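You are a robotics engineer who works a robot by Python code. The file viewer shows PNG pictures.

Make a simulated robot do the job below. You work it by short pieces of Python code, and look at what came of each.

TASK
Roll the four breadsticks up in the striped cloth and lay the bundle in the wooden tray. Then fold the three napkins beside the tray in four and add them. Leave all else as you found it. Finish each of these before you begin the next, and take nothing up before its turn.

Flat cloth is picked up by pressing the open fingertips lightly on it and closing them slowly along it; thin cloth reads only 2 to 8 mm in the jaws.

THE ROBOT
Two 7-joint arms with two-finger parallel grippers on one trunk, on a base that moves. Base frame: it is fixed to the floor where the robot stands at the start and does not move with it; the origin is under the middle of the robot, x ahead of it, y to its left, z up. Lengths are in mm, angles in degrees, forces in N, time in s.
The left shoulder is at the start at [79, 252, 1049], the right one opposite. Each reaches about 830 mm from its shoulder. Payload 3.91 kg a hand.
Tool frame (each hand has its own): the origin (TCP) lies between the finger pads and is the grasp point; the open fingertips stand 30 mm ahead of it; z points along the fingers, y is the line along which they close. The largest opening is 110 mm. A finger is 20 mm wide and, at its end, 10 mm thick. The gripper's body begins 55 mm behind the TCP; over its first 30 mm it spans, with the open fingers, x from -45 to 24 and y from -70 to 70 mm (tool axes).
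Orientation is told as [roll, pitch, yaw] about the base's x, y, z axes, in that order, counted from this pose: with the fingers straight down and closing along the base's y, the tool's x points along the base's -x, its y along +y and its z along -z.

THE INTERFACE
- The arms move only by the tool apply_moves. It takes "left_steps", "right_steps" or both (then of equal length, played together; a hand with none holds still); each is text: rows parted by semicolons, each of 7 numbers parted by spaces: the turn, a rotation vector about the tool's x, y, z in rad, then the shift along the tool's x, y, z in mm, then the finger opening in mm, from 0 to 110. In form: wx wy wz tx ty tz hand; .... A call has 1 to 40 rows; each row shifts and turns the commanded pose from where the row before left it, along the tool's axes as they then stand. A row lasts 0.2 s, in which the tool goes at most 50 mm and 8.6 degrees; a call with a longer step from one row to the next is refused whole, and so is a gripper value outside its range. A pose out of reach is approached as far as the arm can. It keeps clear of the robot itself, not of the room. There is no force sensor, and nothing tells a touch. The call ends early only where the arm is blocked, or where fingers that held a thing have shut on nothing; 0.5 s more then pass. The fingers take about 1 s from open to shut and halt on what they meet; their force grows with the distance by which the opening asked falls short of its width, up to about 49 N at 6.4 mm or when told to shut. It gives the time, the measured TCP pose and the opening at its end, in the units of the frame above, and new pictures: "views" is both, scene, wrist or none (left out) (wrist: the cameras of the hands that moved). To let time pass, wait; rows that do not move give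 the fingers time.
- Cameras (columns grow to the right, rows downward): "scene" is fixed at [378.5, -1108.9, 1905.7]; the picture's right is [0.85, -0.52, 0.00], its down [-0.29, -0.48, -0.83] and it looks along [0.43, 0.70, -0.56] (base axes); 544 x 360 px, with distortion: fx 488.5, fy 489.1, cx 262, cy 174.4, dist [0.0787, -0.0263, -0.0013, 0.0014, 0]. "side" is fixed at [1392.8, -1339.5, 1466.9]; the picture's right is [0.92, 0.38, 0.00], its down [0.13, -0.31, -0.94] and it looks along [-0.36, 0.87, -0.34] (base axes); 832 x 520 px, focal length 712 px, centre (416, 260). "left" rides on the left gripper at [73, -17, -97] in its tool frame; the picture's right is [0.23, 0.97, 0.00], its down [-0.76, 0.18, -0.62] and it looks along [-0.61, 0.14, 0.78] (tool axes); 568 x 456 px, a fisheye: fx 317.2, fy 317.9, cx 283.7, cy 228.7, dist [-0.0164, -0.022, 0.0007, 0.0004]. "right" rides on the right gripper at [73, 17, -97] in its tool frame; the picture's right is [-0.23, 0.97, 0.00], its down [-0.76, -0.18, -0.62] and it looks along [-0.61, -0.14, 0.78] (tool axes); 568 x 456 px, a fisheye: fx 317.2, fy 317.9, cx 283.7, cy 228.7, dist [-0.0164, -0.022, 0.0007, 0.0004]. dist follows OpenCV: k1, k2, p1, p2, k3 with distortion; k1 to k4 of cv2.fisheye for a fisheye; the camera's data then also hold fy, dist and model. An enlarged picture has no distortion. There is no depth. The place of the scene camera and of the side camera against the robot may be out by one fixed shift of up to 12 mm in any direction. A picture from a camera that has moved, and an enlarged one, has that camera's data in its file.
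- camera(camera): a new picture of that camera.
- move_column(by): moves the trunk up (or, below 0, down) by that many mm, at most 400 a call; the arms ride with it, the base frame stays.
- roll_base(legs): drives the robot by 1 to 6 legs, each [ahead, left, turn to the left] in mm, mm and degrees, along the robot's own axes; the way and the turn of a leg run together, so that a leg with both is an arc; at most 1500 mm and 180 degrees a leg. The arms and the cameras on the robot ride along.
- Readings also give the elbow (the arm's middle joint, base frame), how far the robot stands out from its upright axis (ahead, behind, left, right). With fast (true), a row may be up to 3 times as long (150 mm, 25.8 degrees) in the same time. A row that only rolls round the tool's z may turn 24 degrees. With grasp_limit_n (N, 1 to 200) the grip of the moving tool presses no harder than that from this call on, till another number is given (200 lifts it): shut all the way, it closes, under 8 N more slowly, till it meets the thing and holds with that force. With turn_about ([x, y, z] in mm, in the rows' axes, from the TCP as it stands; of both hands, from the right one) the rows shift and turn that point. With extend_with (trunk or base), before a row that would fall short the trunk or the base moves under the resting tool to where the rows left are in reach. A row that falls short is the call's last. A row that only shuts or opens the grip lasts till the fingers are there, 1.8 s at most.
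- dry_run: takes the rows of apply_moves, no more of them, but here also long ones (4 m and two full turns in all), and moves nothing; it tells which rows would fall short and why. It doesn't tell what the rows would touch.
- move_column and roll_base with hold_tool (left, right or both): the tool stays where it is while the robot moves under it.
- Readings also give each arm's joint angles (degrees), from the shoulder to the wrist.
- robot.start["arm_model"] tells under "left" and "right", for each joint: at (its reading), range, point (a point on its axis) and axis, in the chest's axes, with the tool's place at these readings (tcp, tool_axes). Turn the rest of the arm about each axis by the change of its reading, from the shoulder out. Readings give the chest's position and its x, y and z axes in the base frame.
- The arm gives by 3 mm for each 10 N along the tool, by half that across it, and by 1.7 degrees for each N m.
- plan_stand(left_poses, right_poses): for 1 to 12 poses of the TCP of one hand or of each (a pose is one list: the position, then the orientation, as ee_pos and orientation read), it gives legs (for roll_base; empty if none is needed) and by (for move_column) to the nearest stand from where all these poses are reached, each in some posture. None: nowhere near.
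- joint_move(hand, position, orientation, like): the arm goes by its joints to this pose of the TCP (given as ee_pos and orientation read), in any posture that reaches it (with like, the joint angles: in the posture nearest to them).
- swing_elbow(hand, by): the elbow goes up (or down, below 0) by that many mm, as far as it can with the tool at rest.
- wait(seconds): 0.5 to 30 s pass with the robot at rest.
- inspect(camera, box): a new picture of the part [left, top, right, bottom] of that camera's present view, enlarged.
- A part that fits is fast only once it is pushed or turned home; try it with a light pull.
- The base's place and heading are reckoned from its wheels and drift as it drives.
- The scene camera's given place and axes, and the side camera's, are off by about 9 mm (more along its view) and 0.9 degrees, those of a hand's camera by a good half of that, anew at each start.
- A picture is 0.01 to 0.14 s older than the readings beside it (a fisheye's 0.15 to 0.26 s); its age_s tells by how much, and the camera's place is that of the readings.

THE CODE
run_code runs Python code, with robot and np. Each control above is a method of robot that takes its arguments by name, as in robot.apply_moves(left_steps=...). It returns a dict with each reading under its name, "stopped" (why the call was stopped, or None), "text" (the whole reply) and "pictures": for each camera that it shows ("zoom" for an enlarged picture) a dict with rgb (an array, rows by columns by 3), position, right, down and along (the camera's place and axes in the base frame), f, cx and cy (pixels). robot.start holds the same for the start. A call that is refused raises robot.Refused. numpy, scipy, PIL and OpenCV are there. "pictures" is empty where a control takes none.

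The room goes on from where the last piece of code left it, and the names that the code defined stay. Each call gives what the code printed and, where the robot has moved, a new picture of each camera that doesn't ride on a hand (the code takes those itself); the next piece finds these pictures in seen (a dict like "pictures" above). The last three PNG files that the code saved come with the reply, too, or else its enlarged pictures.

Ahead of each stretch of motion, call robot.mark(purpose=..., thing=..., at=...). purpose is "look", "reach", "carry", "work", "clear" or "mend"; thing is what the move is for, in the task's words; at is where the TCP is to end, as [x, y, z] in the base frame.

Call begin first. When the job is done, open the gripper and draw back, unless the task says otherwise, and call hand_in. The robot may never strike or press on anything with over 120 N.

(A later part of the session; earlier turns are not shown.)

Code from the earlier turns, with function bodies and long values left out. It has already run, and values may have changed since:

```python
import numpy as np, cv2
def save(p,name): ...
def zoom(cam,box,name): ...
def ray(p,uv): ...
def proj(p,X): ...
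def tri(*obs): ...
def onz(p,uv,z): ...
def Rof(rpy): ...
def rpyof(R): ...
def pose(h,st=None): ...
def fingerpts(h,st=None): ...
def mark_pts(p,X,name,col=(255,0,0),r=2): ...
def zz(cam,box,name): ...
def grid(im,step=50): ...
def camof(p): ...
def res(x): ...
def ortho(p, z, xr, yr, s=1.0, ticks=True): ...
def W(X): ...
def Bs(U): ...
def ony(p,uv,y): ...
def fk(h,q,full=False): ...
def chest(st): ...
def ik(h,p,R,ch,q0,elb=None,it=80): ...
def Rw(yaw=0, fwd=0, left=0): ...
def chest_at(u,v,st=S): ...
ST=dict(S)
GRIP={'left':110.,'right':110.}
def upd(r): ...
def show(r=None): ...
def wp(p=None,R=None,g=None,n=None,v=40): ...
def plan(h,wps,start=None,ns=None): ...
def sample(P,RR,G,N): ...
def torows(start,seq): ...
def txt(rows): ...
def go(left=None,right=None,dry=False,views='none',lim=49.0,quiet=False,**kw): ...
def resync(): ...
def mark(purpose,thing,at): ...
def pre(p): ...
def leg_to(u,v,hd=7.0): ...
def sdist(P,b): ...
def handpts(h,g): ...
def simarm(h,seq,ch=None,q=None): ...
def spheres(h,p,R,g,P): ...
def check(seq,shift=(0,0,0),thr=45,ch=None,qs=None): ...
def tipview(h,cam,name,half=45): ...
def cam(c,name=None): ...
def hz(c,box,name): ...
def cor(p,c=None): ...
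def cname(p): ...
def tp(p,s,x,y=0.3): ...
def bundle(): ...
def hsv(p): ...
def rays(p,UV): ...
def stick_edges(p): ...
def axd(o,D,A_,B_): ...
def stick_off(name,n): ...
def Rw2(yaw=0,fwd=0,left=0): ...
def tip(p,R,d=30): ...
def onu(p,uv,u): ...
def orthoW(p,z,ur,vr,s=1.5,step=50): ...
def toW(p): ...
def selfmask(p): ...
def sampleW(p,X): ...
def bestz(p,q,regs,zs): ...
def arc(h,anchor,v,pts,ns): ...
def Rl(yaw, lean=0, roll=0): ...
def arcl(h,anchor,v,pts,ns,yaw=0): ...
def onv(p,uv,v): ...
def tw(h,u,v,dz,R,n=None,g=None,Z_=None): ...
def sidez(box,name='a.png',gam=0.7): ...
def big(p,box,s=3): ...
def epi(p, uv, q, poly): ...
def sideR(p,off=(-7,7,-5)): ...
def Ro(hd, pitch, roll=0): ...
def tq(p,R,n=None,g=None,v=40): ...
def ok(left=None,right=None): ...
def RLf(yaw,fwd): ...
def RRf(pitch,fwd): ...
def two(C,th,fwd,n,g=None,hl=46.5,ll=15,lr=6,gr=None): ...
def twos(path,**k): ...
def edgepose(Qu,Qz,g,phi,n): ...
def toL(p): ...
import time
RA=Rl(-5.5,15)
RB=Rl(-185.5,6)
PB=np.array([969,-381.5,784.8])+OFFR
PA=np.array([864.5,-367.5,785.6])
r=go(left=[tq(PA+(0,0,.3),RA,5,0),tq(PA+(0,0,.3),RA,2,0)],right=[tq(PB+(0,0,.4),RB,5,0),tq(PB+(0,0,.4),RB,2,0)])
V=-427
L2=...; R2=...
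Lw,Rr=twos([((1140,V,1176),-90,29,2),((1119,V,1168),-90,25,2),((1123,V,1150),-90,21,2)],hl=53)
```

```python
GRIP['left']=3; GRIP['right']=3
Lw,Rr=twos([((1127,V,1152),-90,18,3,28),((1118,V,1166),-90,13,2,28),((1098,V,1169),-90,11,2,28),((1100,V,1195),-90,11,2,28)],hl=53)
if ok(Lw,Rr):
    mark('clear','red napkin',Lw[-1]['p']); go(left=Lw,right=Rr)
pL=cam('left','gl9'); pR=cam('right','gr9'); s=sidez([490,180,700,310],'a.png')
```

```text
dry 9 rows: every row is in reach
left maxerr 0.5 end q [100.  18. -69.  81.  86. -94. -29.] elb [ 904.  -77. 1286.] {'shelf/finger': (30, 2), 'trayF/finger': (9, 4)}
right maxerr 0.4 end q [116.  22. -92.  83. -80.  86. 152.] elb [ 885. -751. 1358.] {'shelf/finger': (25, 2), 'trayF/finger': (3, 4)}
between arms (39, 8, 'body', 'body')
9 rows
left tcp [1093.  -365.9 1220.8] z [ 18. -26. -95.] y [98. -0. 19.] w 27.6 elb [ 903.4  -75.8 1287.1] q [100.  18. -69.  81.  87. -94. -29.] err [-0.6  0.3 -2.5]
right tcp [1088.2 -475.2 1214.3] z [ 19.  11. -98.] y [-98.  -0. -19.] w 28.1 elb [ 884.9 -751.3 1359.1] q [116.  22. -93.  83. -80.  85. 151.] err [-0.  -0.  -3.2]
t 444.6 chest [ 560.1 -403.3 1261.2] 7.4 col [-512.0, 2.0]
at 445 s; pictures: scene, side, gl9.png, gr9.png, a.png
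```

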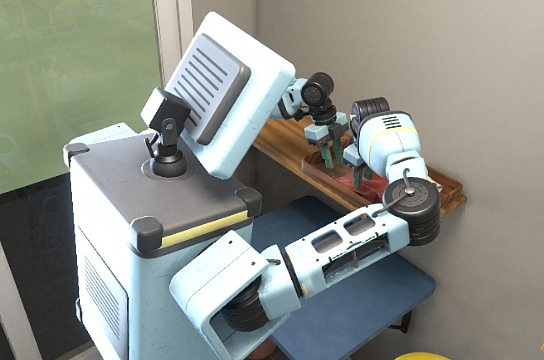

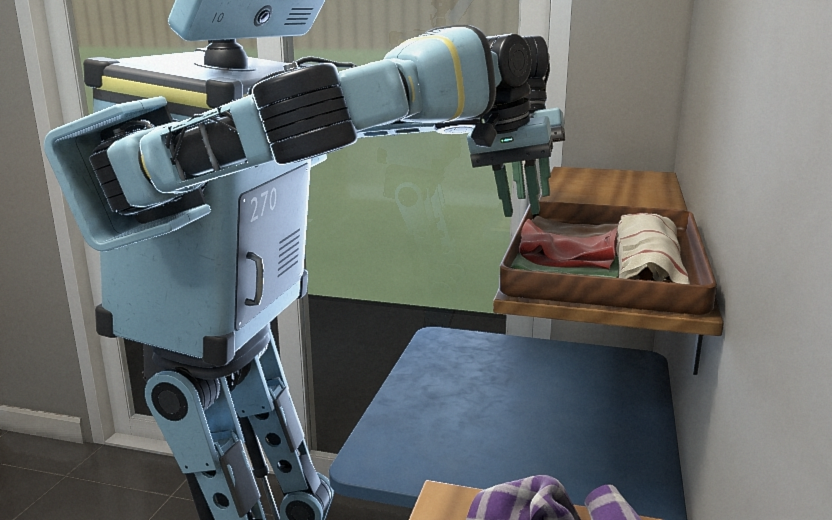

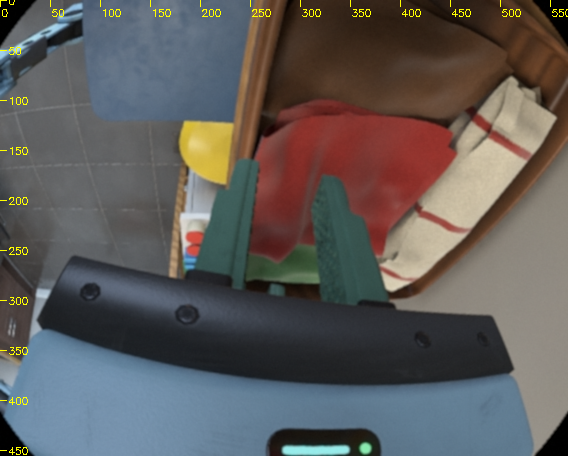

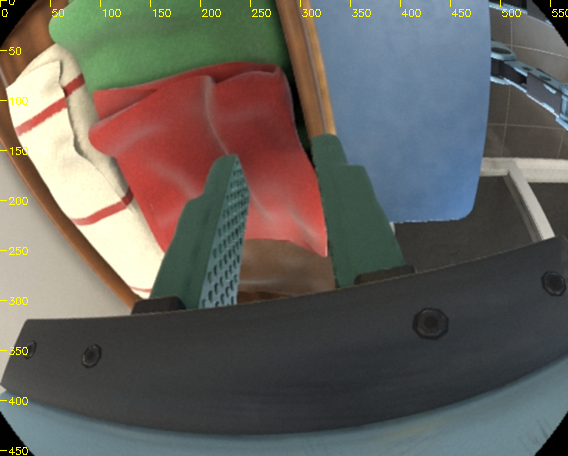

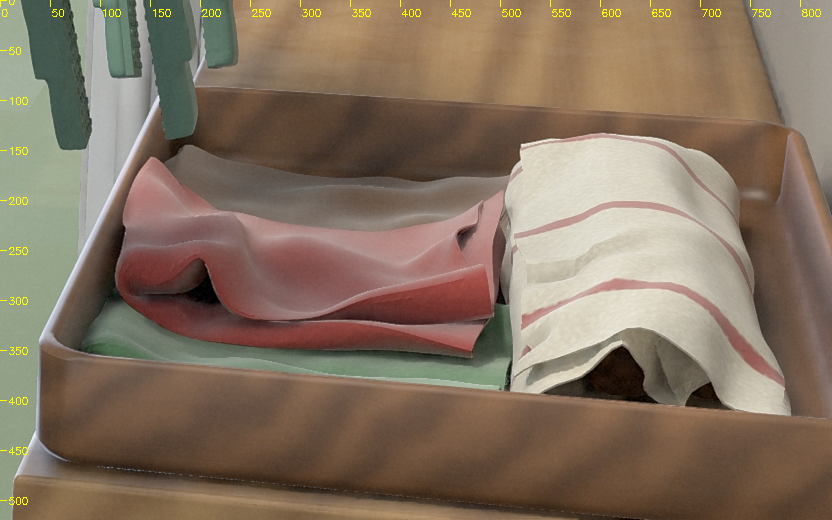

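```python
GRIP['left']=27; GRIP['right']=28
Lw,Rr=twos([((1122,-434,1186),-90,11,3,2),((1128,-436,1160),-90,11,2,0),((1128,-436,1140),-90,11,1,0),((1128,-436,1130.5),-90,11,2,0)],hl=51)
for w,dz in zip(Rr,(0,0,-1,-2.5)): w['p']=w['p']+np.array([0,0,dz])
if ok(Lw,Rr):
    mark('work','red napkin',Lw[-1]['p']); go(left=Lw,right=Rr)
pL=cam('left','gl9'); pR=cam('right','gr9'); s=sidez([490,180,700,310],'a.png')
```

```text
dry 8 rows: every row is in reach
left maxerr 0.5 end q [ 96.  15. -72.  75.  82. -88. -33.] elb [ 908.  -90. 1257.] {'trayF/finger': (19, 7), 'shelf/finger': (14, 7)}
right maxerr 0.3 end q [110.  21. -96.  80. -84.  80. 148.] elb [ 894. -748. 1326.] {'trayF/finger': (12, 7), 'shelf/finger': (6, 7)}
between arms (35, 3, 'body', 'body')
8 rows
left tcp [1120.4 -376.8 1159. ] z [ 18. -26. -95.] y [98.  0. 19.] w 0.0 elb [ 907.8  -90.3 1253.9] q [ 95.  15. -72.  76.  82. -88. -33.] err [-1.2  0.5  0.2]
right tcp [1116.3 -481.5 1149.5] z [ 19.  11. -98.] y [-98.  -0. -19.] w 0.0 elb [ 894.6 -747.5 1323.8] q [110.  21. -96.  80. -85.  80. 148.] err [ 0.2  0.6 -1. ]
t 446.5 chest [ 559.5 -403.1 1261.2] 7.3 col [-512.0, 2.0]
at 447 s; pictures: scene, side, gl9.png, gr9.png, a.png
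```

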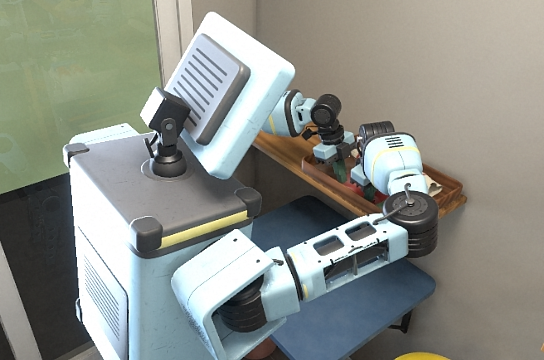

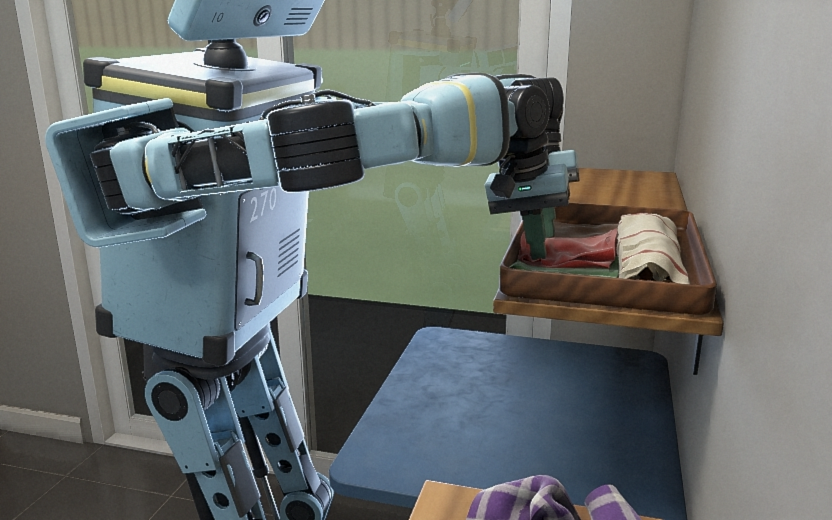

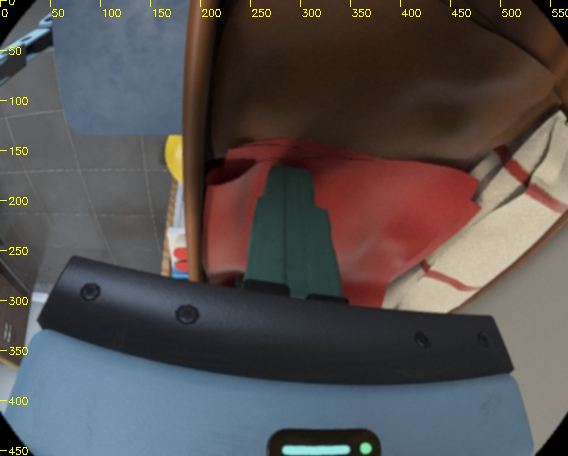

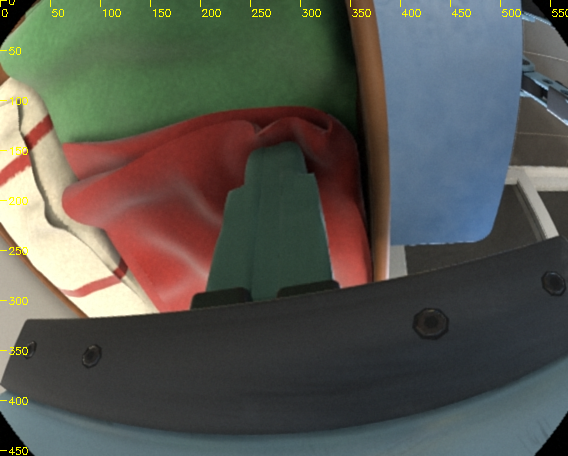

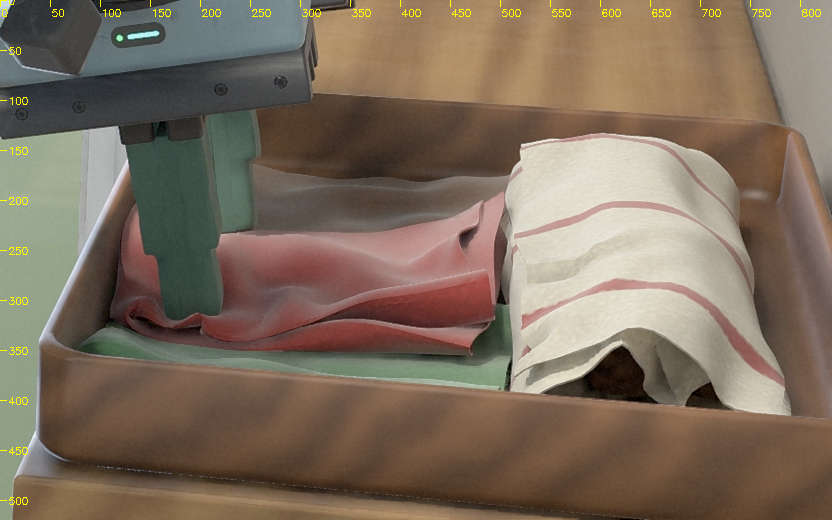

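```python
Lw,Rr=twos([((1126,-436,1185),-90,11,3,15)],hl=52)
a,b=two((1085,-436,1250),-90,16,3,40,hl=80); Lw.append(a); Rr.append(b)
a,b=two((1010,-430,1275),-90,24,4,60,hl=120); Lw.append(a); Rr.append(b)
if ok(Lw,Rr):
    mark('clear','red napkin',Lw[-1]['p']); go(left=Lw,right=Rr)
time.sleep(2)
pL=cam('left','fl'); pR=cam('right','fr'); s=sidez([490,180,730,330],'a.png')
```

```text
dry 10 rows: every row is in reach
left maxerr 0.4 end q [106.  33. -61. 110.  88. -99. -16.] elb [ 866.    9. 1315.] {'shelf/finger': (31, 0), 'trayF/finger': (25, 0)}
right maxerr 0.5 end q [128.  41. -88. 112. -81.  88. 162.] elb [ 815. -848. 1397.] {'shelf/finger': (24, 0), 'trayF/finger': (18, 1)}
between arms (36, 0, 'body', 'body')
10 rows
left tcp [ 995.2 -301.8 1299.5] z [ 39. -26. -89.] y [92. -0. 40.] w 60.0 elb [ 866.1   10.6 1317.8] q [107.  33. -62. 111.  89. -98. -16.] err [-1.1  0.4 -1.1]
right tcp [ 993.8 -545.1 1293.9] z [ 40.  11. -91.] y [-91.  -0. -40.] w 60.0 elb [ 816.6 -848.9 1395.1] q [128.  41. -88. 113. -82.  88. 162.] err [ 1.   0.  -2.2]
t 449.6 chest [ 560.9 -403.1 1261. ] 7.5 col [-512.0, 2.0]
at 450 s; pictures: scene, side, fl.png, fr.png, a.png
```

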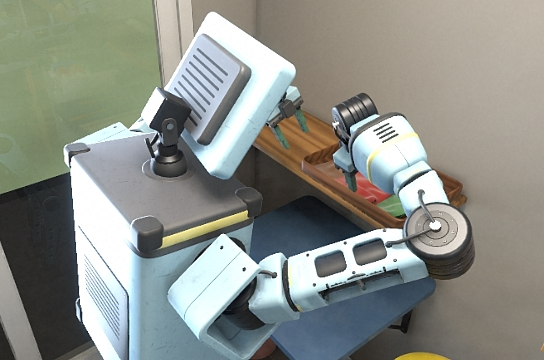

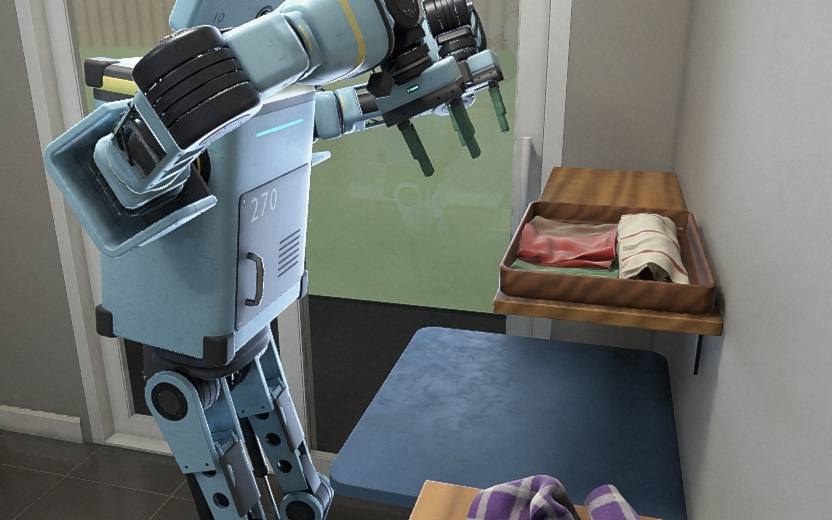

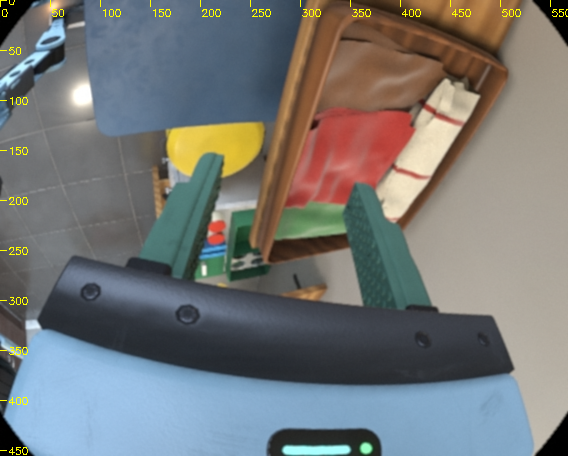

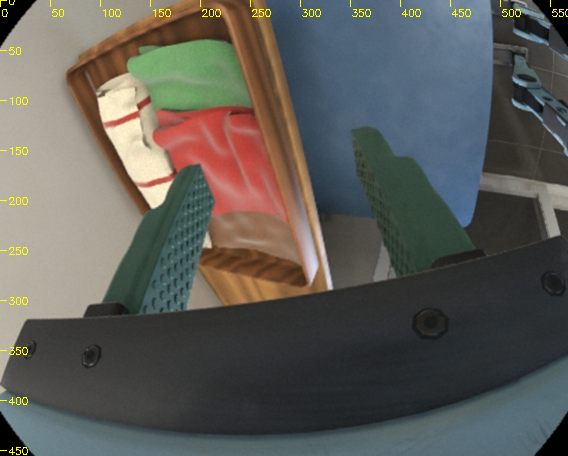

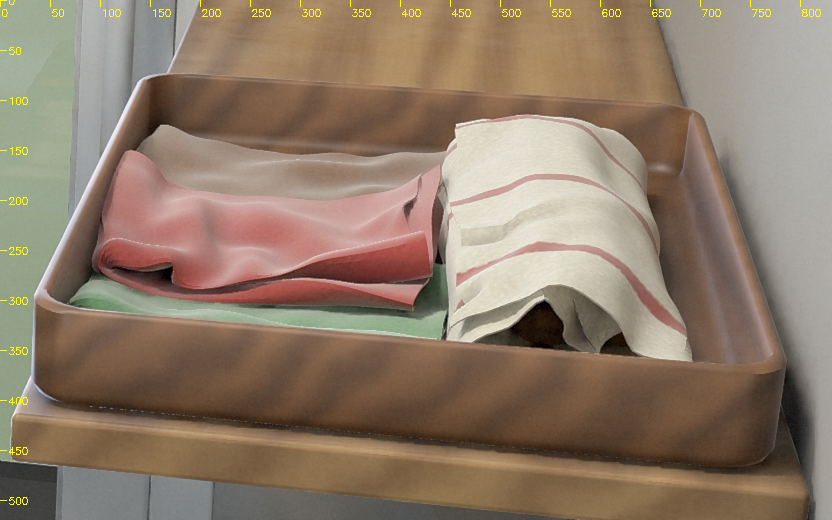

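```python
s0=robot.start['pictures']; a=cam('side')['rgb']; b=cam('scene')['rgb']
save(np.vstack([s0['side']['rgb'],a]),'a.png'); save(np.hstack([s0['scene']['rgb'],b]),'b.png')
q=hz('left',[240,0,520,275],'z1'); q2=hz('right',[55,0,335,300],'z2')
save(np.hstack([orthoW(cor(q),1135,(1060,1370),(-640,-230),1.6),orthoW(cor(q2),1129,(1060,1370),(-640,-230),1.6)]),'c.png')
```

```text
at 450 s; pictures: a.png, b.png, c.png
```

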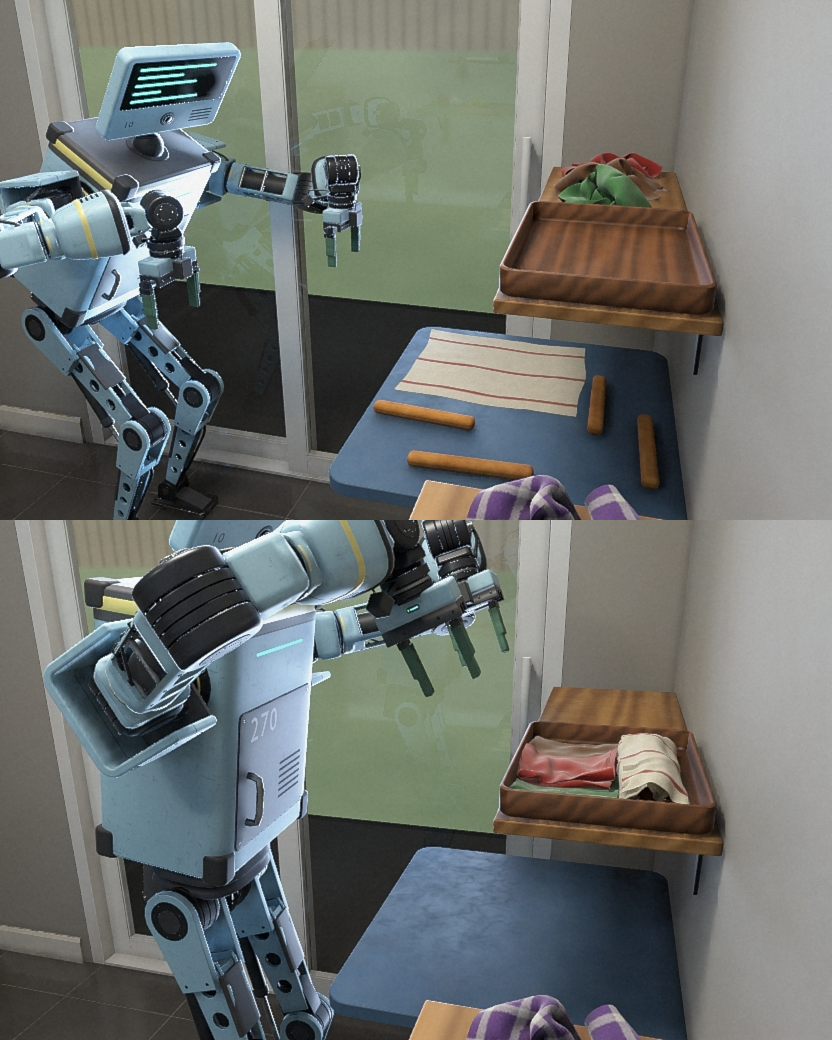

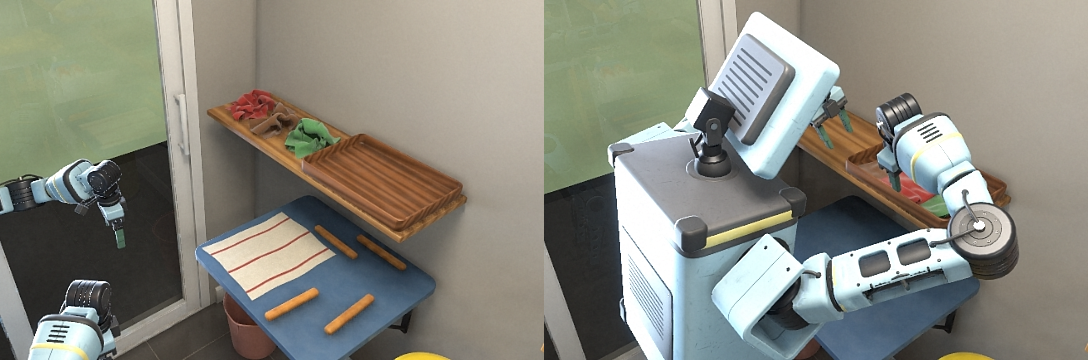

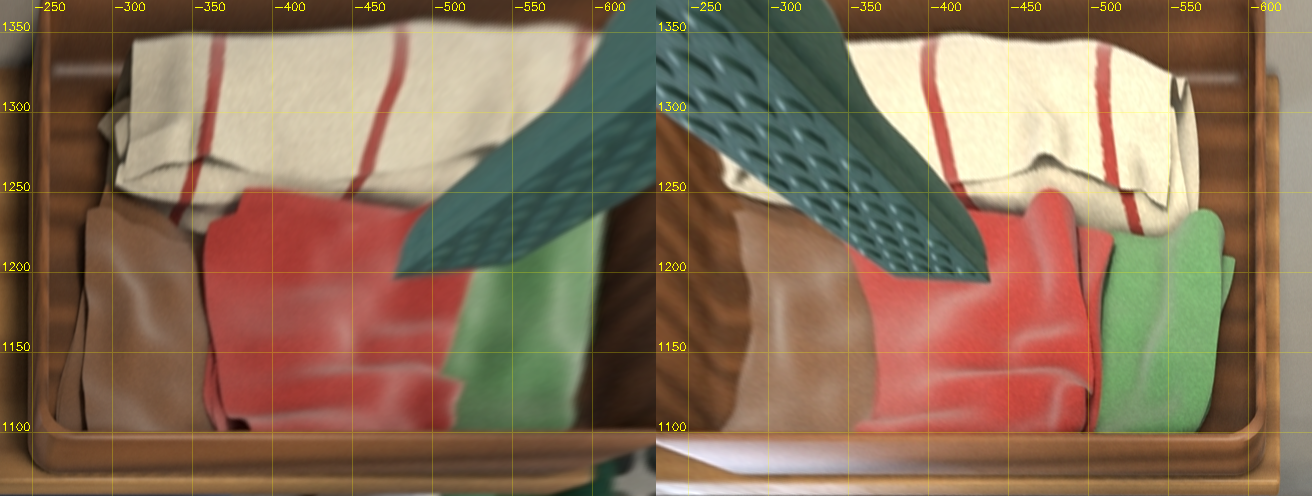

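Request:
hand_in()

```text
Handed in.
```

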